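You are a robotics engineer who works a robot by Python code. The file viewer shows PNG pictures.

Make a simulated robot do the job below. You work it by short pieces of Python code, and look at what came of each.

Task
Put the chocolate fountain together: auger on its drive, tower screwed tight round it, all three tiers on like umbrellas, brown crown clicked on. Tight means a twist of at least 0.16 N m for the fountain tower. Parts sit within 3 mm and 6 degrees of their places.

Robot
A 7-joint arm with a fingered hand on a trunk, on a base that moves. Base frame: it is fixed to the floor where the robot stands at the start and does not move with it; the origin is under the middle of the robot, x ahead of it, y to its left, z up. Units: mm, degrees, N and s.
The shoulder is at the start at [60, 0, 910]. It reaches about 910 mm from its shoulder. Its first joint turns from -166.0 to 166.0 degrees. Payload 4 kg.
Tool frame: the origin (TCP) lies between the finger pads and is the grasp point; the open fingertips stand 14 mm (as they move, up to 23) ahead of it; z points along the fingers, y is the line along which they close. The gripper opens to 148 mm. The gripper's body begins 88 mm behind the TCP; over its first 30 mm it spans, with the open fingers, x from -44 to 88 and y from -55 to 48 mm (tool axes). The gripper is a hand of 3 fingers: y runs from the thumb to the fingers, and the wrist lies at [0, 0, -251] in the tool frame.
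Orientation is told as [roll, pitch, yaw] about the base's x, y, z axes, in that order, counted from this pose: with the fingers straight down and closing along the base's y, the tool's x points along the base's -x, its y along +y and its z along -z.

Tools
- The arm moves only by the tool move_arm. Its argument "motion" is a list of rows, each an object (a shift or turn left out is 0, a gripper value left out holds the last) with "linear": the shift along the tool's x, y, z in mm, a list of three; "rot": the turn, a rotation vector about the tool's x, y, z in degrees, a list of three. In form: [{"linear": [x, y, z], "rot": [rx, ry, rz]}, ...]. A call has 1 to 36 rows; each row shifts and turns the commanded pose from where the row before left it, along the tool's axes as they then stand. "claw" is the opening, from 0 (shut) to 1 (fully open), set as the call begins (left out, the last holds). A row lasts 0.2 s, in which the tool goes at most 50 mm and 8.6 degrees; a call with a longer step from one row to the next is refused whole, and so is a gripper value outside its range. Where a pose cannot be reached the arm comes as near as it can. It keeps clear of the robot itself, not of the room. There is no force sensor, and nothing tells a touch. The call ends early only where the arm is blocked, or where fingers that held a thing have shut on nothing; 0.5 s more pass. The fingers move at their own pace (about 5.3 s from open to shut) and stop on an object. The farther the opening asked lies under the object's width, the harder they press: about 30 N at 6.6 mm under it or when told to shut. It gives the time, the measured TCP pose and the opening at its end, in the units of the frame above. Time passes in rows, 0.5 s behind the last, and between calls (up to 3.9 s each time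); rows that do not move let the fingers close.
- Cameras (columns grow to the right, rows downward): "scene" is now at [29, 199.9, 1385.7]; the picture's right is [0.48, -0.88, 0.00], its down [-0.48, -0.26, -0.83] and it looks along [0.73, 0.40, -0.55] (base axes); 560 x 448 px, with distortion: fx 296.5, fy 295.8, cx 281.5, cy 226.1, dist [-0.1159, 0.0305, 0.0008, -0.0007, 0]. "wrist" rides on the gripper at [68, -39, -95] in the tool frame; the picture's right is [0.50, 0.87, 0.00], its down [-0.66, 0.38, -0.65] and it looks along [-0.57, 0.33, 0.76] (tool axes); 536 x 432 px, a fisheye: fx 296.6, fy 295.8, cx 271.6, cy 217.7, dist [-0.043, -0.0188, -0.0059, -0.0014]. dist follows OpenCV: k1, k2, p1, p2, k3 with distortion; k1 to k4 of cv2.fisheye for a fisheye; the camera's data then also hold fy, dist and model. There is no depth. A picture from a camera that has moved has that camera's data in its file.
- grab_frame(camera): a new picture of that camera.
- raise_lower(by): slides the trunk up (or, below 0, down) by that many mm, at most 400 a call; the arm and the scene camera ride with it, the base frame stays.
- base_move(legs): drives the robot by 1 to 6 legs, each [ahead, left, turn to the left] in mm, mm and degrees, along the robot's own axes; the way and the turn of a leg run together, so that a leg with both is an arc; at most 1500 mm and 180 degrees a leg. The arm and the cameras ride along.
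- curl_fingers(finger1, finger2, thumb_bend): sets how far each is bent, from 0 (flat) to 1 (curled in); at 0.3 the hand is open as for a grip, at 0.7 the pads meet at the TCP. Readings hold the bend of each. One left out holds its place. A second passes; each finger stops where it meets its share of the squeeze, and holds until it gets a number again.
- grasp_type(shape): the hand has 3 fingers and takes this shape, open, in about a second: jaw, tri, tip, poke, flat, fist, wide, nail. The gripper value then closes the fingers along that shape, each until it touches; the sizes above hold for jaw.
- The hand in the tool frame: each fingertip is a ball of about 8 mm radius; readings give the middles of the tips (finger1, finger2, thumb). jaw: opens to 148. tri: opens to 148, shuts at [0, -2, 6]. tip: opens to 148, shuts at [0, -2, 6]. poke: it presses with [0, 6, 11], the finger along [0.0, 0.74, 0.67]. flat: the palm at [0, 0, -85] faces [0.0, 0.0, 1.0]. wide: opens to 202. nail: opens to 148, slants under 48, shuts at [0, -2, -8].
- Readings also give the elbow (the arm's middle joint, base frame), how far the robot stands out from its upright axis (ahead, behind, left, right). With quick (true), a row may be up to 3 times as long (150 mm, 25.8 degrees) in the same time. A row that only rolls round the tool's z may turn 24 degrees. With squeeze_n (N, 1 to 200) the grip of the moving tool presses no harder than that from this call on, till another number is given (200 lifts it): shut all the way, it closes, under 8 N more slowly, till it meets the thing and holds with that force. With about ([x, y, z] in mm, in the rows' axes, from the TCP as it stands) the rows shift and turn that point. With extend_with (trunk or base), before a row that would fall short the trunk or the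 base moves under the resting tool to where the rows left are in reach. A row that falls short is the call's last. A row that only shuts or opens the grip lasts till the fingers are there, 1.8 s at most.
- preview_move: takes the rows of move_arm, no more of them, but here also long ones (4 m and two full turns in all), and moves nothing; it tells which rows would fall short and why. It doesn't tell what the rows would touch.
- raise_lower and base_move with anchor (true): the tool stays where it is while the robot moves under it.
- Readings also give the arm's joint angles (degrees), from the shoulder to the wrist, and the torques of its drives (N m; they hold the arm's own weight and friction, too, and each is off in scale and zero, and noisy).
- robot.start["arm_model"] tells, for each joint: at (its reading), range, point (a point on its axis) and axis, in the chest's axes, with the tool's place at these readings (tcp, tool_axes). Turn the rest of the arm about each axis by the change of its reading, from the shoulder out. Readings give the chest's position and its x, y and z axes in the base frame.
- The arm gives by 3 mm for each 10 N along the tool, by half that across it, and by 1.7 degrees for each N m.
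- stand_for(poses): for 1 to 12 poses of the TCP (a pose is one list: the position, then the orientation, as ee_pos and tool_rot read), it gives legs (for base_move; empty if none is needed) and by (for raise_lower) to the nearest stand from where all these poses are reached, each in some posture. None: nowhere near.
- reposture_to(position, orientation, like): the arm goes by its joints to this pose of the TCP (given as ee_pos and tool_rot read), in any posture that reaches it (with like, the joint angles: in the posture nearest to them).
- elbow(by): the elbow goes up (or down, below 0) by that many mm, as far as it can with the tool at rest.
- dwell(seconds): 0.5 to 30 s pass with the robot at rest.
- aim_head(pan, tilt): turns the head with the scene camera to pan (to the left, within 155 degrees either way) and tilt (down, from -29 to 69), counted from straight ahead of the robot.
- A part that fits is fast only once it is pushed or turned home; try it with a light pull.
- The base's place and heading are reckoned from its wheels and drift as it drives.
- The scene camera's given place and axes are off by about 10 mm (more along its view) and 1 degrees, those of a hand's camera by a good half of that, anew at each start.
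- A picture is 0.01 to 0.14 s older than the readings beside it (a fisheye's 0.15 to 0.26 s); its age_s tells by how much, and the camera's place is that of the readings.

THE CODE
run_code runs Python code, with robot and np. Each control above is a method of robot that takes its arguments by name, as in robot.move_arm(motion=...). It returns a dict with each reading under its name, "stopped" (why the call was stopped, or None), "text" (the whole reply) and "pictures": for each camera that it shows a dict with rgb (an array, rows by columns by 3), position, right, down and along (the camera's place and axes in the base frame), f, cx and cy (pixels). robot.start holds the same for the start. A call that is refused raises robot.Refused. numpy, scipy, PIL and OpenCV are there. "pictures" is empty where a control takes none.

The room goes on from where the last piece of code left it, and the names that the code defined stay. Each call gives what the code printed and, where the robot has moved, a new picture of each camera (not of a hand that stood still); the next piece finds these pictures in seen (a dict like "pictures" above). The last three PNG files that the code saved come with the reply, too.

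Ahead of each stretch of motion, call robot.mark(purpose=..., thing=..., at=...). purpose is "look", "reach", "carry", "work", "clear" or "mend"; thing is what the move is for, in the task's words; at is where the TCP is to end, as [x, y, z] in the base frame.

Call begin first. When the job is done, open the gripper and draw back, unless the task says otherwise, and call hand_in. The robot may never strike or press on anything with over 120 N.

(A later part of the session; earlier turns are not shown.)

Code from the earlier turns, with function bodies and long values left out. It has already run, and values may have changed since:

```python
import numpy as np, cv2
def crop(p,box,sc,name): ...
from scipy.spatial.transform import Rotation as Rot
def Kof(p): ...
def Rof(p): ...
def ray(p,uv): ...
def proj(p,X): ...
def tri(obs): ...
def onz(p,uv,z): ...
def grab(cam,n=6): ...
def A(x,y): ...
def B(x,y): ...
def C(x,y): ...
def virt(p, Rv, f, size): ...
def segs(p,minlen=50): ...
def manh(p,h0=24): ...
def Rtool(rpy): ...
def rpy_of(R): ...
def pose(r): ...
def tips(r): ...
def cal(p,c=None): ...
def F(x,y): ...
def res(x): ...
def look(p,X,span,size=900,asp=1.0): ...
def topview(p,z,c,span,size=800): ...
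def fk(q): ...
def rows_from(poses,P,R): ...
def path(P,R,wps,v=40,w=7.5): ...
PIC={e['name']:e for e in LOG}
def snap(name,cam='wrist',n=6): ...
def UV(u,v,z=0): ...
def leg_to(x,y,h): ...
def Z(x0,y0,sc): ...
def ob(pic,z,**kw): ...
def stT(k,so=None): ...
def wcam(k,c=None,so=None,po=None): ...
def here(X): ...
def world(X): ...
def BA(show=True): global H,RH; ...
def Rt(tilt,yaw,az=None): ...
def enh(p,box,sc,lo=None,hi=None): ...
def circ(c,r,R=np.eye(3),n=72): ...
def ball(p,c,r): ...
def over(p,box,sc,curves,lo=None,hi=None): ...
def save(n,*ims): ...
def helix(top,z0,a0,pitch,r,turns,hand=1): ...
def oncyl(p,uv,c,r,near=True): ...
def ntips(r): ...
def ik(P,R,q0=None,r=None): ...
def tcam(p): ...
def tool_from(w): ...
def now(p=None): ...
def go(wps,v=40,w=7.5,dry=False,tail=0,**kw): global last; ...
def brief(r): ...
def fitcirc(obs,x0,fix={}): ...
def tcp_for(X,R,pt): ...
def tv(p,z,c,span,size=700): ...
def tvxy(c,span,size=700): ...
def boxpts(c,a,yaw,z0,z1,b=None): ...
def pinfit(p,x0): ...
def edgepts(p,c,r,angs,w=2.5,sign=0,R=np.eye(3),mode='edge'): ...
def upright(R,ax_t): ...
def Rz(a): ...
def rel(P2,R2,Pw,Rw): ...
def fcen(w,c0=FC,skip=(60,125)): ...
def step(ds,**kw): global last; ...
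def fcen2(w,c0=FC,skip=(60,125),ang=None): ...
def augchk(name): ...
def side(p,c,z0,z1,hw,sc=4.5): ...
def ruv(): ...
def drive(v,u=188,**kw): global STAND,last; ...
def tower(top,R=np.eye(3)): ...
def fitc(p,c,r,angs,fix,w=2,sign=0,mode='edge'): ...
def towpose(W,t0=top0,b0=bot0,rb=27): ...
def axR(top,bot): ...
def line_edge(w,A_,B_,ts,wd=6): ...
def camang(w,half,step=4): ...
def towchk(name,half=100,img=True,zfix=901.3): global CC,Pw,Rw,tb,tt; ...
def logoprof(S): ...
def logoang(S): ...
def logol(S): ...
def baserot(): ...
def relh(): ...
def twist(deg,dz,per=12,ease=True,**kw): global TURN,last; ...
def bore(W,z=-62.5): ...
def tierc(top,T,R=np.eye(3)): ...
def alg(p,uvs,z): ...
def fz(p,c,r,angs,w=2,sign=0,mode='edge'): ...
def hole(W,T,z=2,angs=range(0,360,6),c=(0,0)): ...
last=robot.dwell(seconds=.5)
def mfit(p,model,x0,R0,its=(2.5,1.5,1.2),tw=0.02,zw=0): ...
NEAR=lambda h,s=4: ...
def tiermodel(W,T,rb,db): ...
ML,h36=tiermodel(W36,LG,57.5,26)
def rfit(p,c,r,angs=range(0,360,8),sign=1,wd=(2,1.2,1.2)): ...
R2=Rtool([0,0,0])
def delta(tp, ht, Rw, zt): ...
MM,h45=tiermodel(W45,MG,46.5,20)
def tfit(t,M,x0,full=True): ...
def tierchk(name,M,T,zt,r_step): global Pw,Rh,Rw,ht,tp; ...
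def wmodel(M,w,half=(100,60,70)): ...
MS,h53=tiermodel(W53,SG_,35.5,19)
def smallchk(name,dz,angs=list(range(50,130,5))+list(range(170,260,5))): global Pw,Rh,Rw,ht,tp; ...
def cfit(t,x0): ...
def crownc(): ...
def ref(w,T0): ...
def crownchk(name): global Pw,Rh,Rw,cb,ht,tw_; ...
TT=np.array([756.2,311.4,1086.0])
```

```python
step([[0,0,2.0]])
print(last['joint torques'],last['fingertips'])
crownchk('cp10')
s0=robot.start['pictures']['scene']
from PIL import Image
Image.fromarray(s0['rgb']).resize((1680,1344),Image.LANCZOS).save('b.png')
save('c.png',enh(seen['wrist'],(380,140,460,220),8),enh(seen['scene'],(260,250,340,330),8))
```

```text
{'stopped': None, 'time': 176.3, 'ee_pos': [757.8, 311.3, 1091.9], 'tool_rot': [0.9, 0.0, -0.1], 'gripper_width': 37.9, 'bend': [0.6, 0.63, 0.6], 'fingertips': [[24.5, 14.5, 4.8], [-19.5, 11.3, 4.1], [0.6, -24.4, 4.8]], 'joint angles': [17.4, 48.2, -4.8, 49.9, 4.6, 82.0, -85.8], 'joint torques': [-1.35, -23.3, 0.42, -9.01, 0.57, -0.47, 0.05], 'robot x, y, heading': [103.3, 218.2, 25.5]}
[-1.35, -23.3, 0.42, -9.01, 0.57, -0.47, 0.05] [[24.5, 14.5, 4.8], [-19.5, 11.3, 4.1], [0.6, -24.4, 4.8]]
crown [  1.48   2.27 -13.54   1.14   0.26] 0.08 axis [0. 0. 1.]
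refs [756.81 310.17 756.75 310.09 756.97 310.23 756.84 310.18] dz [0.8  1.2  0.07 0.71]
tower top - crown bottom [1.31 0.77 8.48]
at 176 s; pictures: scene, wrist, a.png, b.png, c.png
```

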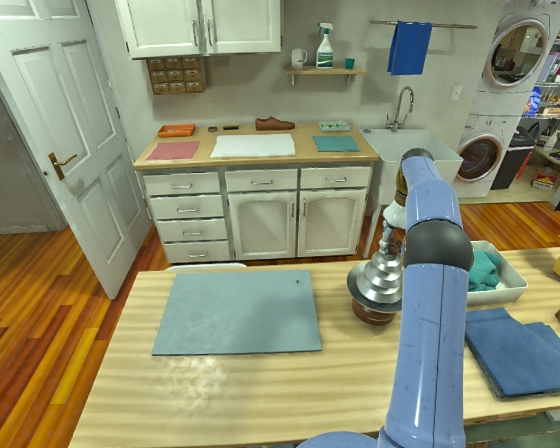

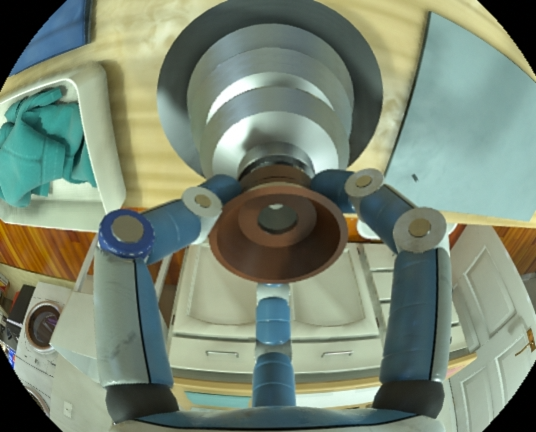

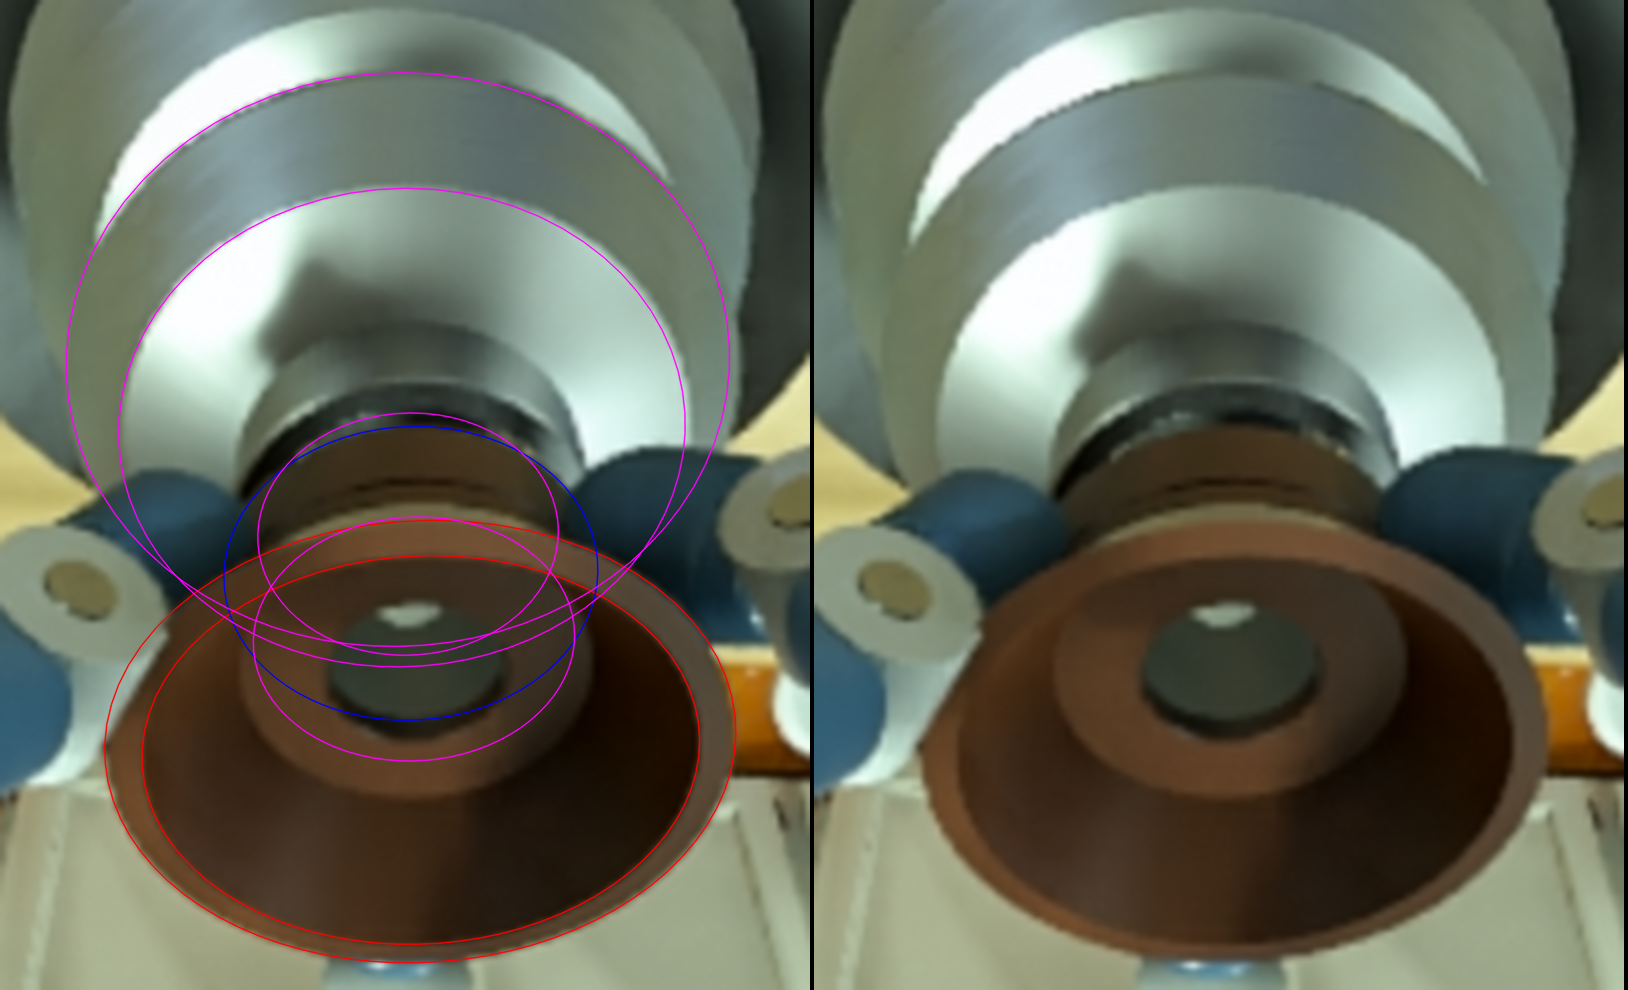

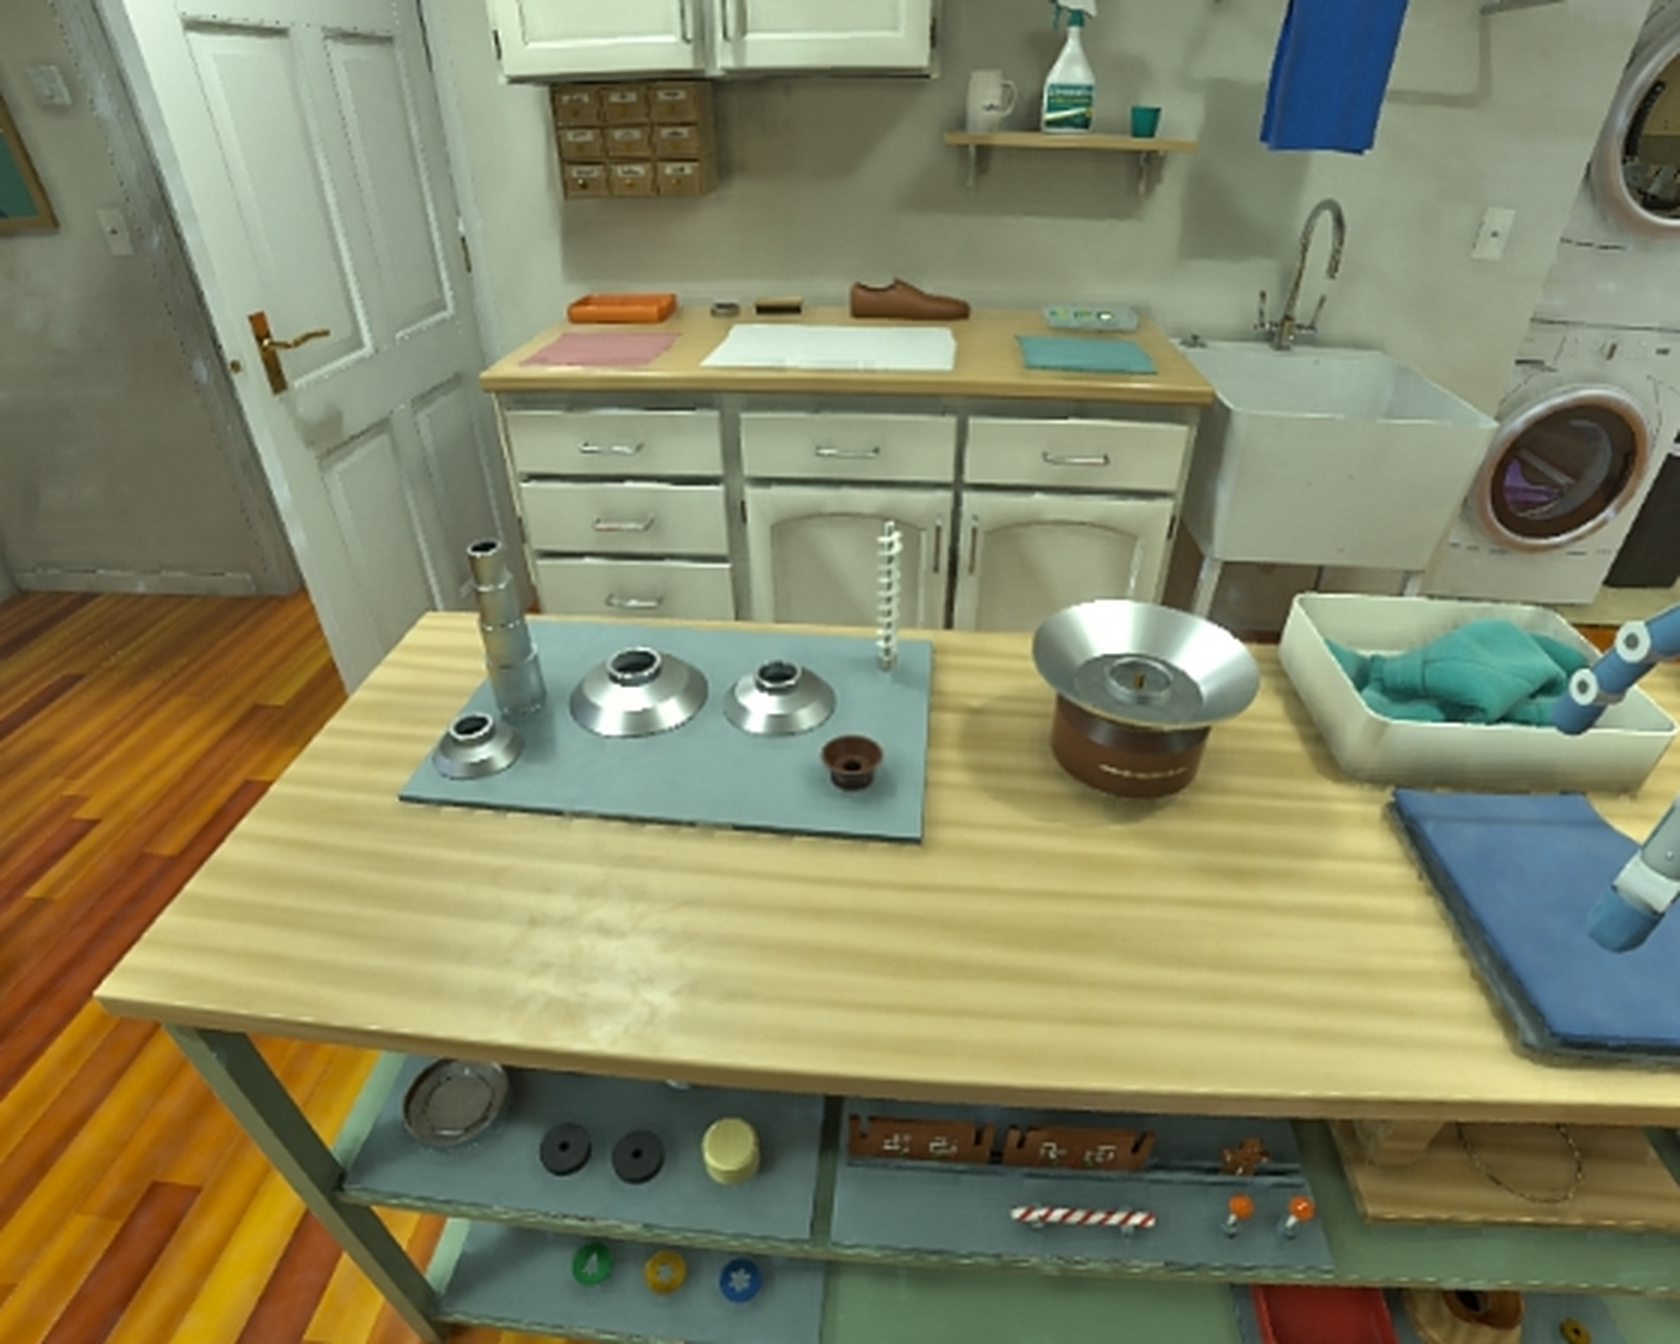

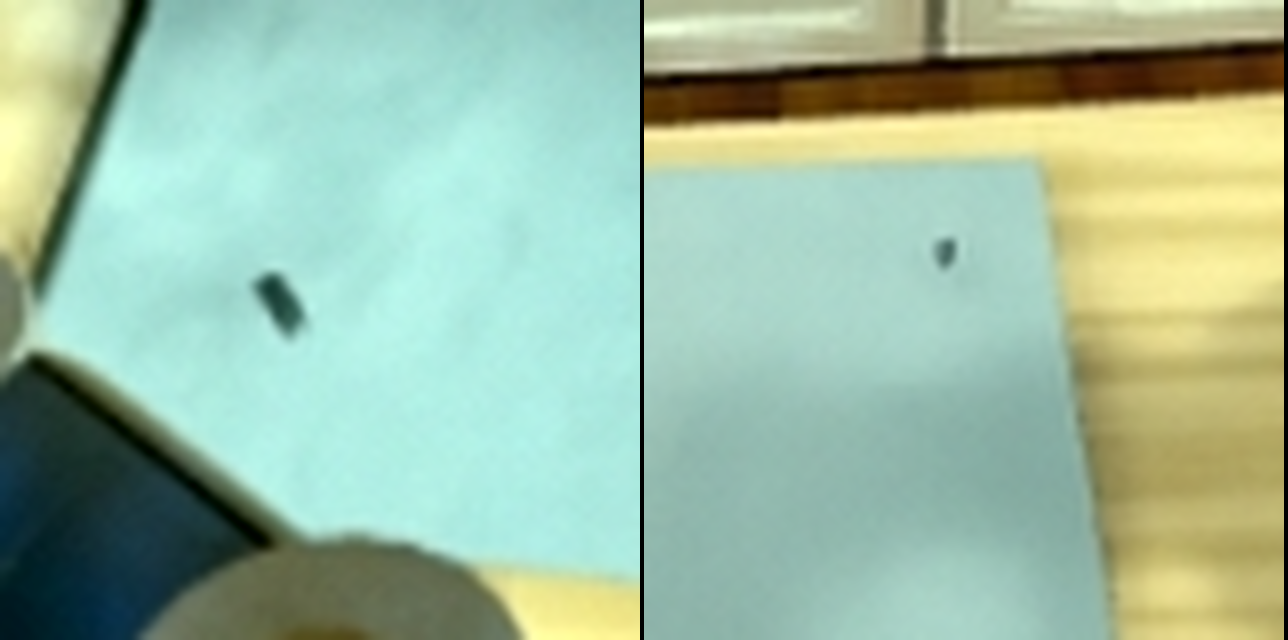

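```python
ks=list(PIC)[-11:]
print(ks)
def gray(k): return cv2.GaussianBlur(np.asarray(PIC[k]['p']['rgb']).astype(np.float32).mean(2),(0,0),0.7)
def shift(a,b,box):
    x0,y0,x1,y1=box;M=np.array([[1,0,x0],[0,1,y0]],np.float32)
    try:
        cc,M=cv2.findTransformECC(a[y0:y1,x0:x1],b,M,cv2.MOTION_TRANSLATION,(3,200,1e-6),None,1)
        return np.round([M[0,2]-x0,M[1,2]-y0],2)
    except Exception as e: return np.array([np.nan,np.nan])
BX=dict(collar=(255,150,295,159),smallrim=(235,80,315,125),lrim=(200,20,300,60),crown=(235,255,320,290),augtop=(268,204,286,214),tubL=(60,50,125,110),matR=(405,5,450,60),peg=(385,165,430,195))
a=gray(ks[-3])
for k in ks:
    r=PIC[k]['r'];b=gray(k)
    print(k,r['ee_pos'],r['joint torques'],r['chest position'][2])
    print('    ',{n:shift(a,b,bx).tolist() for n,bx in BX.items()})
```

```text
['W65', 'W66', 'W67', 'W680', 'W681', 'W682', 'W69', 'W70', 'W71', 'cp9', 'cp10']
W65 [758.4, 311.8, 1102.2] [0.41, -18.34, -0.45, -5.85, -0.03, -0.08, -0.02] 1152.7
     {'collar': [4.340000152587891, -1.100000023841858], 'smallrim': [-1.4199999570846558, -7.039999961853027], 'lrim': [0.5600000023841858, -2.0799999237060547], 'crown': [-0.5699999928474426, -1.159999966621399], 'augtop': [nan, nan], 'tubL': [3.930000066757202, -3.069999933242798], 'matR': [-3.700000047683716, -1.8700000047683716], 'peg': [-2.5999999046325684, -1.649999976158142]}
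W66 [756.4, 312.4, 1092.2] [0.04, -19.29, -0.32, -5.97, 0.15, -0.11, 0.02] 1152.6
     {'collar': [-0.8799999952316284, -3.549999952316284], 'smallrim': [-0.4000000059604645, -2.0899999141693115], 'lrim': [0.30000001192092896, -0.5400000214576721], 'crown': [-0.4099999964237213, -1.559999942779541], 'augtop': [nan, nan], 'tubL': [1.3300000429153442, -0.7900000214576721], 'matR': [-0.7099999785423279, -0.4099999964237213], 'peg': [-0.25, -0.8999999761581421]}
W67 [756.9, 311.7, 1091.4] [-0.38, -16.5, 0.32, -5.41, 0.31, -0.36, 0.01] 1154.1
     {'collar': [0.20000000298023224, -0.49000000953674316], 'smallrim': [0.2199999988079071, -0.5099999904632568], 'lrim': [0.28999999165534973, -0.3100000023841858], 'crown': [0.30000001192092896, 0.0], 'augtop': [0.5299999713897705, -0.3100000023841858], 'tubL': [0.5199999809265137, -0.27000001072883606], 'matR': [0.27000001072883606, -0.14000000059604645], 'peg': [0.25999999046325684, -0.03999999910593033]}
W680 [756.9, 311.8, 1091.0] [-1.63, -13.47, 0.82, -3.21, 0.47, -0.56, 0.01] 1154.2
     {'collar': [0.49000000953674316, 0.1599999964237213], 'smallrim': [0.20000000298023224, 0.23999999463558197], 'lrim': [0.14000000059604645, -0.2199999988079071], 'crown': [0.25999999046325684, 0.3700000047683716], 'augtop': [0.46000000834465027, 0.4699999988079071], 'tubL': [0.18000000715255737, -0.23000000417232513], 'matR': [0.4399999976158142, -0.28999999165534973], 'peg': [0.2800000011920929, -0.07999999821186066]}
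W681 [757.5, 310.4, 1089.7] [-0.66, -10.69, -0.01, -1.85, 0.26, -0.48, 0.01] 1155.1
     {'collar': [0.4300000071525574, 0.4000000059604645], 'smallrim': [0.33000001311302185, 0.18000000715255737], 'lrim': [0.25, -0.4000000059604645], 'crown': [0.3100000023841858, 0.9100000262260437], 'augtop': [0.4099999964237213, 0.8600000143051147], 'tubL': [0.23999999463558197, -0.3700000047683716], 'matR': [0.8600000143051147, -0.3400000035762787], 'peg': [0.6100000143051147, -0.07000000029802322]}
W682 [757.4, 310.5, 1089.2] [-1.34, -7.55, 0.5, -0.29, 0.54, -0.19, 0.07] 1155.1
     {'collar': [0.38999998569488525, 1.0], 'smallrim': [0.4099999964237213, 0.33000001311302185], 'lrim': [0.38999998569488525, -0.6499999761581421], 'crown': [0.5299999713897705, 1.8200000524520874], 'augtop': [0.15000000596046448, 1.75], 'tubL': [0.20999999344348907, -0.6800000071525574], 'matR': [1.4900000095367432, -0.4099999964237213], 'peg': [0.949999988079071, -0.009999999776482582]}
W69 [757.6, 310.6, 1090.2] [-1.17, -16.85, 0.55, -5.35, 0.62, -0.35, 0.1] 1153.7
     {'collar': [0.03999999910593033, 0.5400000214576721], 'smallrim': [0.1899999976158142, 0.3100000023841858], 'lrim': [0.3400000035762787, -0.20999999344348907], 'crown': [0.3400000035762787, 0.9900000095367432], 'augtop': [0.38999998569488525, 1.0099999904632568], 'tubL': [0.2199999988079071, -0.3199999928474426], 'matR': [0.7900000214576721, -0.03999999910593033], 'peg': [0.47999998927116394, 0.1899999976158142]}
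W70 [757.1, 311.3, 1090.7] [-1.55, -18.99, 0.51, -6.63, 0.62, -0.53, 0.1] 1153.9
     {'collar': [0.12999999523162842, 0.019999999552965164], 'smallrim': [0.03999999910593033, 0.17000000178813934], 'lrim': [0.07000000029802322, 0.05000000074505806], 'crown': [0.12999999523162842, 0.2800000011920929], 'augtop': [0.23999999463558197, 0.2199999988079071], 'tubL': [0.07999999821186066, 0.009999999776482582], 'matR': [0.18000000715255737, 0.05000000074505806], 'peg': [0.15000000596046448, 0.05999999865889549]}
W71 [757.2, 311.3, 1090.9] [-1.37, -20.25, 0.46, -7.73, 0.64, -0.59, 0.09] 1153.9
     {'collar': [0.0, 0.0], 'smallrim': [0.0, 0.0], 'lrim': [0.0, 0.0], 'crown': [0.0, 0.0], 'augtop': [0.0, 0.0], 'tubL': [0.0, 0.0], 'matR': [0.0, 0.0], 'peg': [0.0, 0.0]}
cp9 [757.6, 311.5, 1091.2] [-1.46, -22.46, 0.48, -8.79, 0.61, -0.51, 0.07] 1153.2
     {'collar': [-0.5899999737739563, -0.1599999964237213], 'smallrim': [-0.10999999940395355, -0.14000000059604645], 'lrim': [-0.009999999776482582, -0.019999999552965164], 'crown': [0.05000000074505806, -0.550000011920929], 'augtop': [-0.11999999731779099, -0.4000000059604645], 'tubL': [-0.10999999940395355, 0.12999999523162842], 'matR': [-0.4099999964237213, -0.019999999552965164], 'peg': [-0.20000000298023224, -0.09000000357627869]}
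cp10 [757.8, 311.3, 1091.9] [-1.35, -23.3, 0.42, -9.01, 0.57, -0.47, 0.05] 1153.2
     {'collar': [-0.7799999713897705, -0.12999999523162842], 'smallrim': [-0.14000000059604645, -0.3100000023841858], 'lrim': [-0.15000000596046448, -0.07999999821186066], 'crown': [-0.10000000149011612, -0.8199999928474426], 'augtop': [-0.05999999865889549, -0.6600000262260437], 'tubL': [-0.12999999523162842, 0.03999999910593033], 'matR': [-0.5699999928474426, -0.12999999523162842], 'peg': [-0.3100000023841858, -0.18000000715255737]}
at 176 s; pictures: none, as the robot has not moved
```

```python
robot.mark(purpose='clear',thing='brown crown',at=[757.5,311.3,1092])
step([[0,0,-3.5]]+[[0,0,0]]*4,claw=0.6)
print(last['joint torques'],last['fingertips'])
crownchk('cp11')
```

```text
{'stopped': None, 'time': 177.8, 'ee_pos': [757.8, 312.3, 1092.0], 'tool_rot': [0.9, -0.3, -0.1], 'gripper_width': 88.4, 'bend': [0.46, 0.47, 0.46], 'fingertips': [[45.0, 25.8, 5.8], [-44.2, 25.7, 6.0], [0.5, -51.7, 6.7]], 'joint angles': [17.2, 48.0, -4.9, 50.2, 4.5, 81.6, -85.6], 'joint torques': [0.39, -19.61, -0.66, -6.11, -0.01, 0.02, 0.02], 'robot x, y, heading': [103.3, 218.2, 25.5]}
[0.39, -19.61, -0.66, -6.11, -0.01, 0.02, 0.02] [[45.0, 25.8, 5.8], [-44.2, 25.7, 6.0], [0.5, -51.7, 6.7]]
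crown [  2.12   0.43 -12.78   0.55   0.31] 0.08 axis [ 0. -0.  1.]
refs [757.65 311.88 757.55 311.58 757.66 311.61 757.22 311.45] dz [0.23 2.47 1.17 1.81]
tower top - crown bottom [1.49 0.81 7.31]
at 178 s; pictures: scene, wrist, a.png
```

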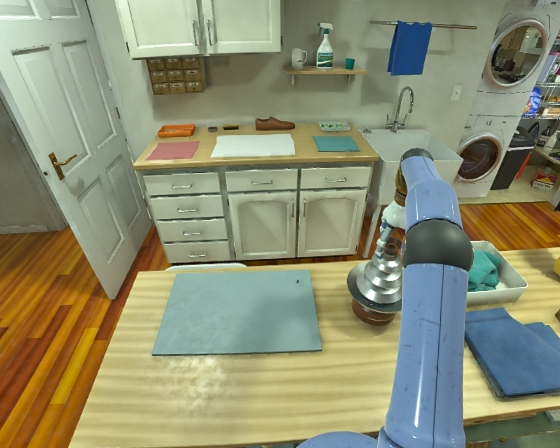

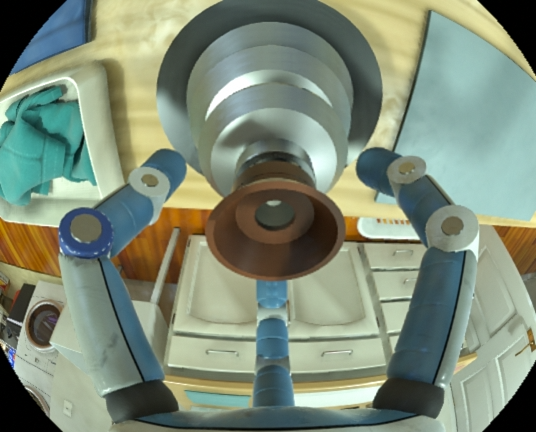

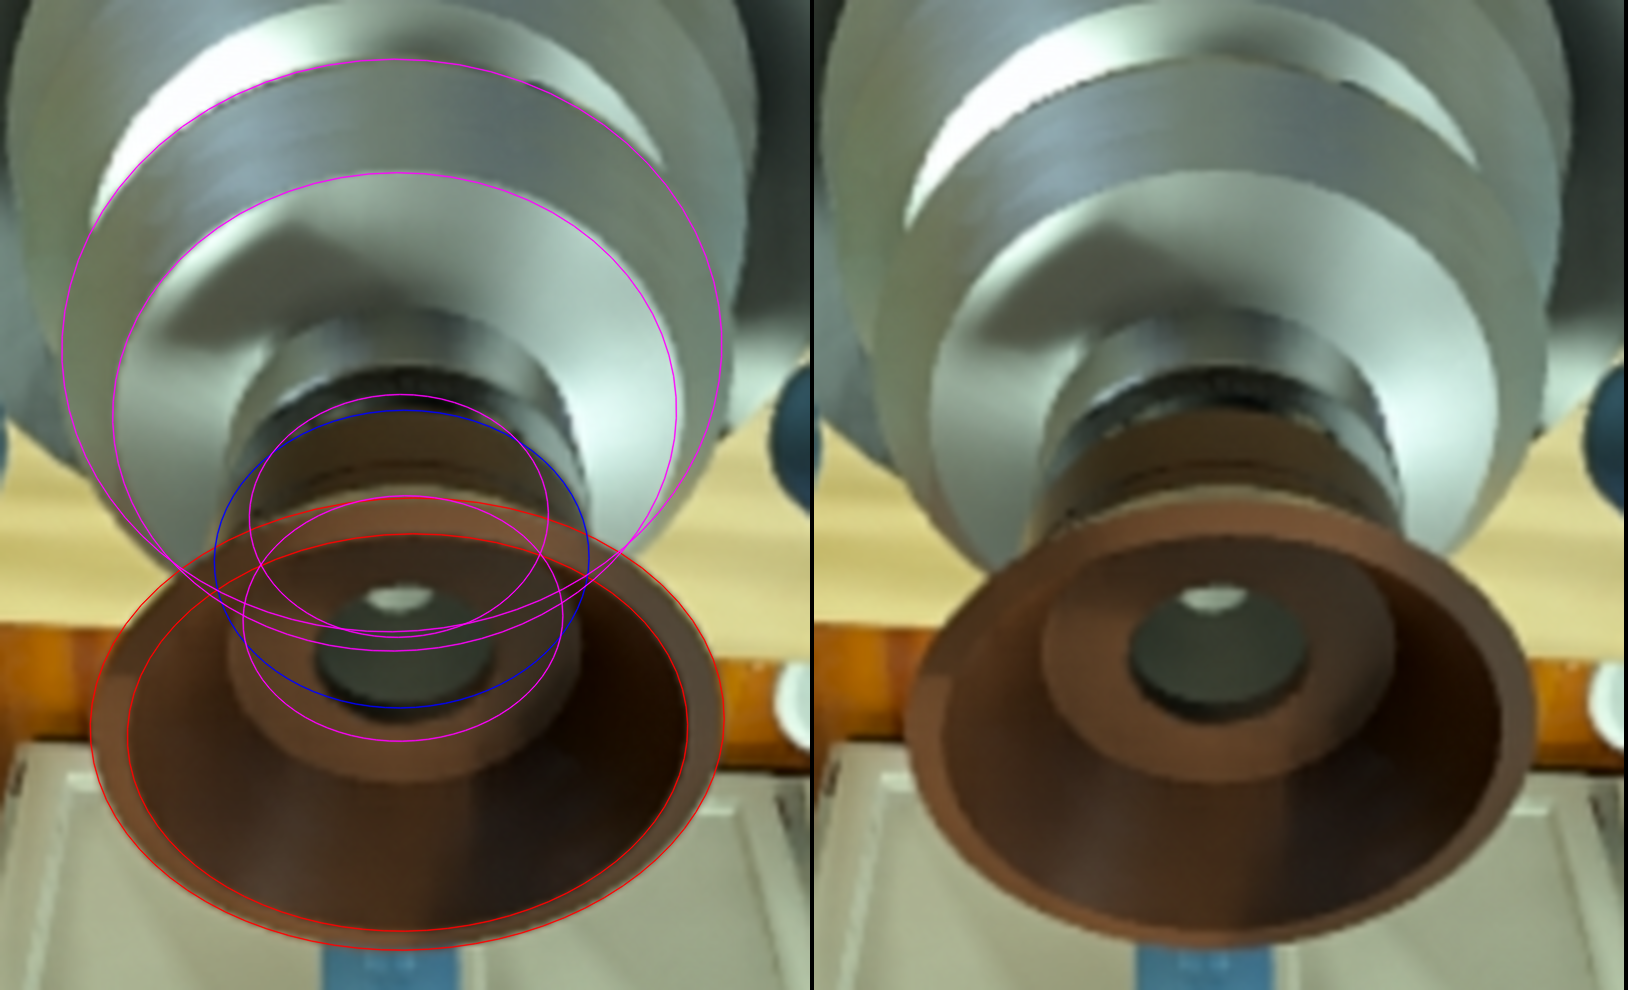

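```python
q=np.array(last['joint angles'],float)
def jac(q):
    o=fk(q);P0,R0=o[0],o[1];J=np.zeros((6,7))
    for i in range(7):
        d=q.copy();d[i]+=0.01;o=fk(d)
        J[:3,i]=(o[0]-P0)/1000/np.radians(.01);J[3:,i]=Rot.from_matrix(o[1]@R0.T).as_rotvec()/np.radians(.01)
    return J
J=jac(q);t0_=np.array(last['joint torques'])
for k in ks:
    d=np.array(PIC[k]['r']['joint torques'])-t0_
    w6_=np.linalg.lstsq(J.T,d,rcond=None)[0];w3=np.linalg.lstsq(J[:3].T,d,rcond=None)[0]
    print(k,np.round(w6_,2),np.round(w3,1),np.round(d-J[:3].T@w3,2))
```

```text
W65 [ 3.2  -1.21 -1.22  0.33  0.68  0.09] [ 1.  -0.2 -2.1] [ 0.09  0.08  0.13 -0.16 -0.05  0.14 -0.04]
W66 [-0.1   0.66 -0.86 -0.03 -0.22  0.01] [ 0.6  0.5 -0.6] [ 0.03 -0.03  0.05  0.05  0.   -0.04 -0.  ]
W67 [ 7.1  -1.11 -3.64  0.59  1.25  0.09] [ 3.   0.6 -5.2] [ 0.15  0.15  0.22 -0.29 -0.07  0.26 -0.01]
W680 [  1.9    2.9  -10.97  -0.42  -0.28   0.02] [  3.1   2.2 -10.5] [-0.16 -0.04 -0.05  0.08 -0.27 -0.08 -0.01]
W681 [  3.16   0.72 -14.85  -0.16   0.22  -0.03] [  2.6   0.6 -15. ] [-0.18  0.02 -0.21 -0.04 -0.06  0.03 -0.01]
W682 [  5.7    1.12 -18.91   0.08   1.03  -0.1 ] [  2.5   1.8 -20.1] [-0.2   0.12 -0.26 -0.22 -0.03  0.19  0.05]
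W69 [ 5.3   1.04 -3.79  0.21  0.75 -0.07] [ 2.9  1.7 -4.7] [-0.01  0.09 -0.01 -0.16 -0.01  0.15  0.08]
W70 [ 5.69  1.57 -0.45 -0.06  0.71 -0.1 ] [ 3.6  1.9 -1.2] [-0.17  0.08 -0.16 -0.14 -0.12  0.12  0.08]
W71 [ 8.94  0.1   2.67  0.32  1.46 -0.06] [4.4 1.4 1. ] [-0.1   0.17 -0.1  -0.32 -0.07  0.28  0.07]
cp9 [ 8.09  0.52  6.19  0.23  1.33 -0.04] [4.  1.7 4.7] [-0.11  0.16 -0.09 -0.29 -0.14  0.25  0.05]
cp10 [ 6.22  0.95  7.06  0.11  0.91 -0.02] [3.4 1.7 6. ] [-0.1   0.11 -0.06 -0.19 -0.14  0.17  0.03]
at 178 s; pictures: none, as the robot has not moved
```

```python
P,R=now()
end=P+UV(-170,130,55)
robot.mark(purpose='clear',thing='chocolate fountain',at=[float(a) for a in end])
go([(P+UV(0,0,45),R2),(P+UV(-25,19,55),R2),(end,R2)],v=30,claw=1.0)
WF=snap('WF',n=16);SF=snap('SF',cam='scene',n=16)
w=wcam('WF');u=proj(w,TT);print(u)
u=np.ravel(u)
save('a.png',enh(WF,(int(u[0]-90),max(0,int(u[1]-190)),int(u[0]+130),min(432,int(u[1]+50))),4.5))
save('b.png',enh(SF,(335,220,435,335),9))
```

```text
{'stopped': None, 'time': 180.3, 'ee_pos': [547.9, 358.2, 1149.1], 'tool_rot': [0.3, -0.1, 0.4], 'gripper_width': 147.4, 'bend': [0.3, 0.3, 0.31], 'fingertips': [[71.6, 41.1, 6.1], [-70.8, 41.2, 6.0], [-0.1, -82.3, 6.3]], 'joint angles': [4.9, 8.9, -5.1, 102.1, 1.0, 68.9, -75.3], 'joint torques': [0.55, -9.69, -0.69, -6.05, 0.06, 0.04, 0.02], 'robot x, y, heading': [103.3, 218.2, 25.5]}
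now [ 549.04  354.89 1149.18] [ 0.15 -0.15  0.3 ] err [ 0.08 -3.37 -1.03]
[136.98 292.1 ]
at 180 s; pictures: scene, wrist, a.png, b.png
```

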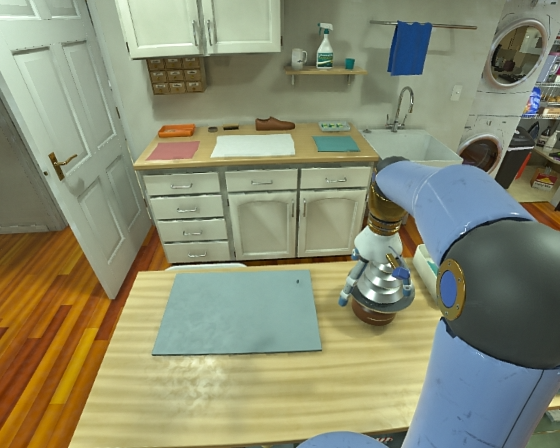

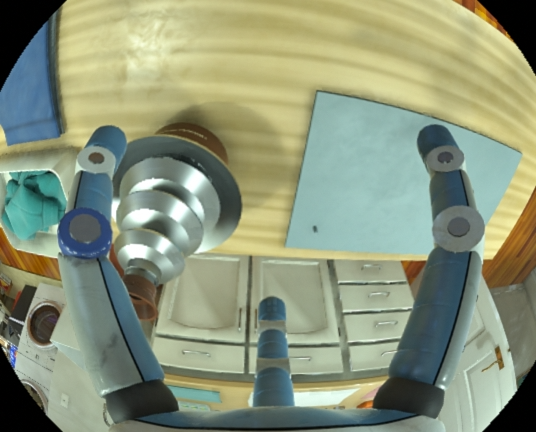

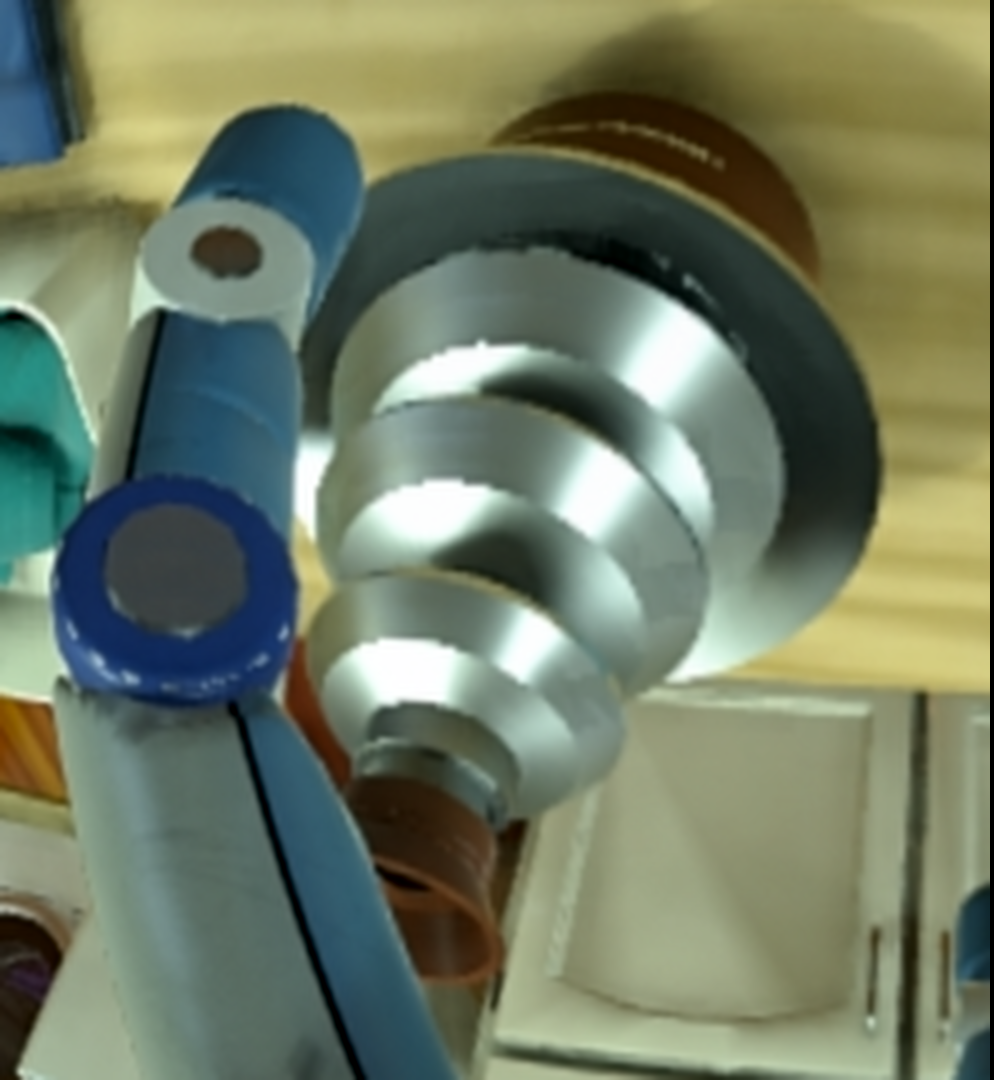

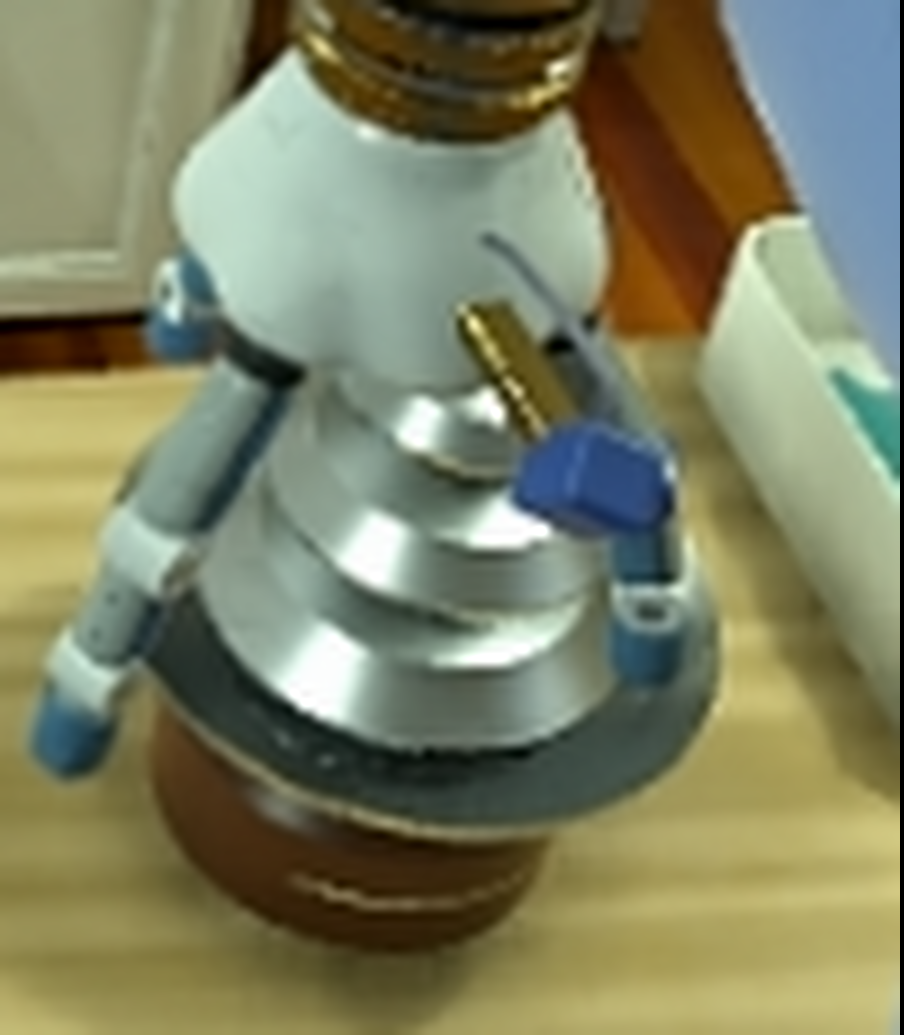

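```python
print(MS,MM,ML)
w=wcam('WF')
def model(T,depth=10.6):
    c=[]
    for d,M in((18.5,MS),(63,MM),(108,ML)):
        c+=[(circ(T-[0,0,d+m[0]],m[1]),2) for m in M[1:]]
    c+=[(circ(T-[0,0,18.5],21.5),1),(circ(T-[0,0,depth],20.3),0),(circ(T+[0,0,28.8-depth],29.4),0)]
    return c
save('a.png',over(w,(100,130,250,335),6,model(TT+[1,0,0])))
```

```text
[(0, 17.05, range(0, 360, 6)), (np.float64(18.799999999999915), np.float64(35.636663009389636), [-30, -26, -22, -18, -14, -10, -6, -2, 2, 6, 10, 14, 18, 22, 26, 30, 34, 38, 42, 46, 50, 54, 58, 62, 66, 70, 74, 78, 82, 86, 90]), (np.float64(34.30000000000036), np.float64(45.158534205392485), [-40, -36, -32, -28, -24, -20, -16, -12, -8, -4, 0, 4, 8, 12, 16, 20, 24, 28, 32, 36, 40, 44, 48, 52, 56, 60, 64, 68, 72, 76, 80, 84, 88, 92, 96, 100])] [(0, 20.5, range(0, 360, 6)), (np.float64(20.499999999999915), np.float64(46.26368277069782), [-30, -26, -22, -18, -14, -10, -6, -2, 2, 6, 10, 14, 18, 22, 26, 30, 34, 38, 42, 46, 50, 54, 58, 62, 66, 70, 74, 78, 82, 86, 90]), (np.float64(38.00000000000035), np.float64(60.76990048261021), [-40, -36, -32, -28, -24, -20, -16, -12, -8, -4, 0, 4, 8, 12, 16, 20, 24, 28, 32, 36, 40, 44, 48, 52, 56, 60, 64, 68, 72, 76, 80, 84, 88, 92, 96, 100])] [(0, np.float64(24.01537942622043), range(0, 360, 6)), (np.float64(21.9), np.float64(56.42258869612582), [-30, -26, -22, -18, -14, -10, -6, -2, 2, 6, 10, 14, 18, 22, 26, 30, 34, 38, 42, 46, 50, 54, 58, 62, 66, 70, 74, 78, 82, 86, 90]), (np.float64(41.10000000000032), np.float64(75.33105290224901), [-40, -36, -32, -28, -24, -20, -16, -12, -8, -4, 0, 4, 8, 12, 16, 20, 24, 28, 32, 36, 40, 44, 48, 52, 56, 60, 64, 68, 72, 76, 80, 84, 88, 92, 96, 100])]
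at 180 s; pictures: a.png
```

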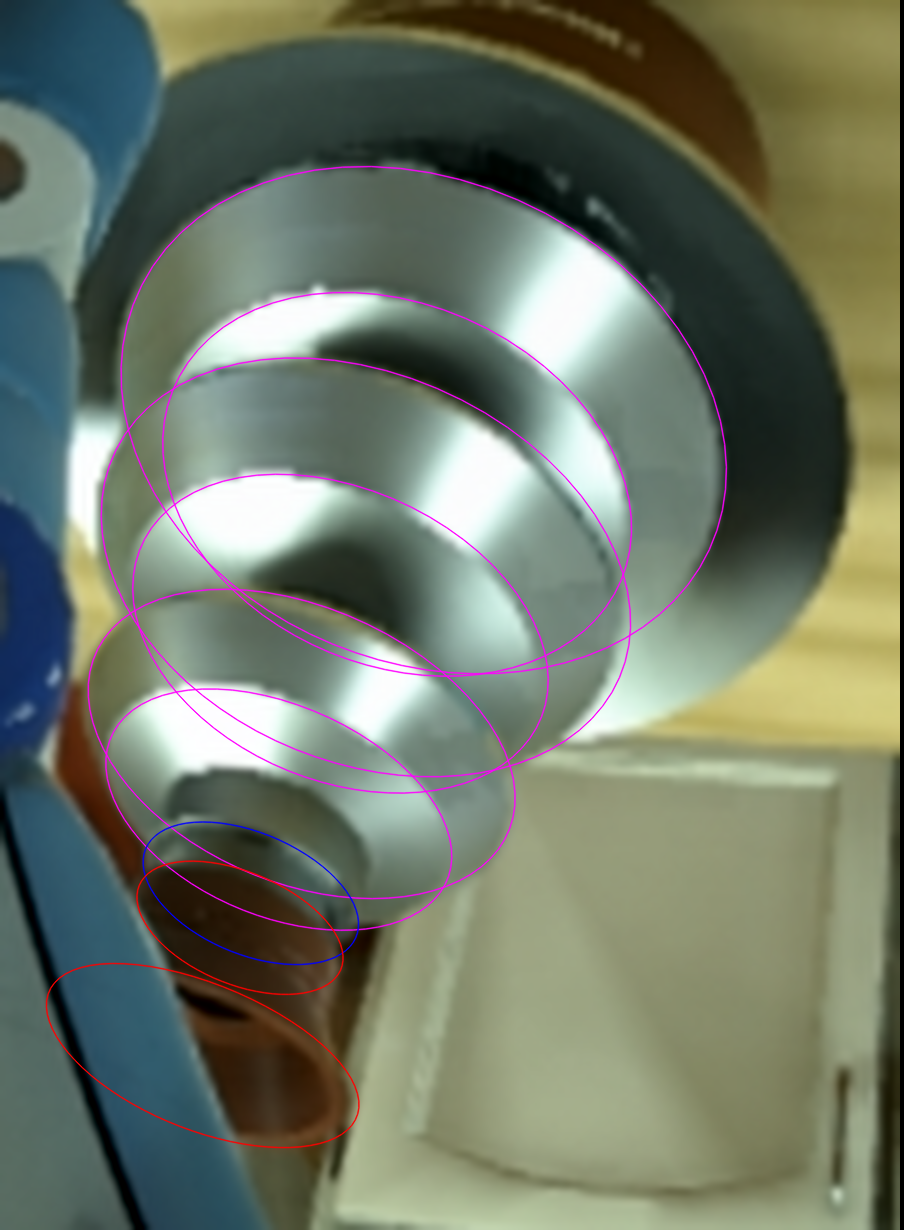

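Request:
hand_in()

```text
Handed in.
```

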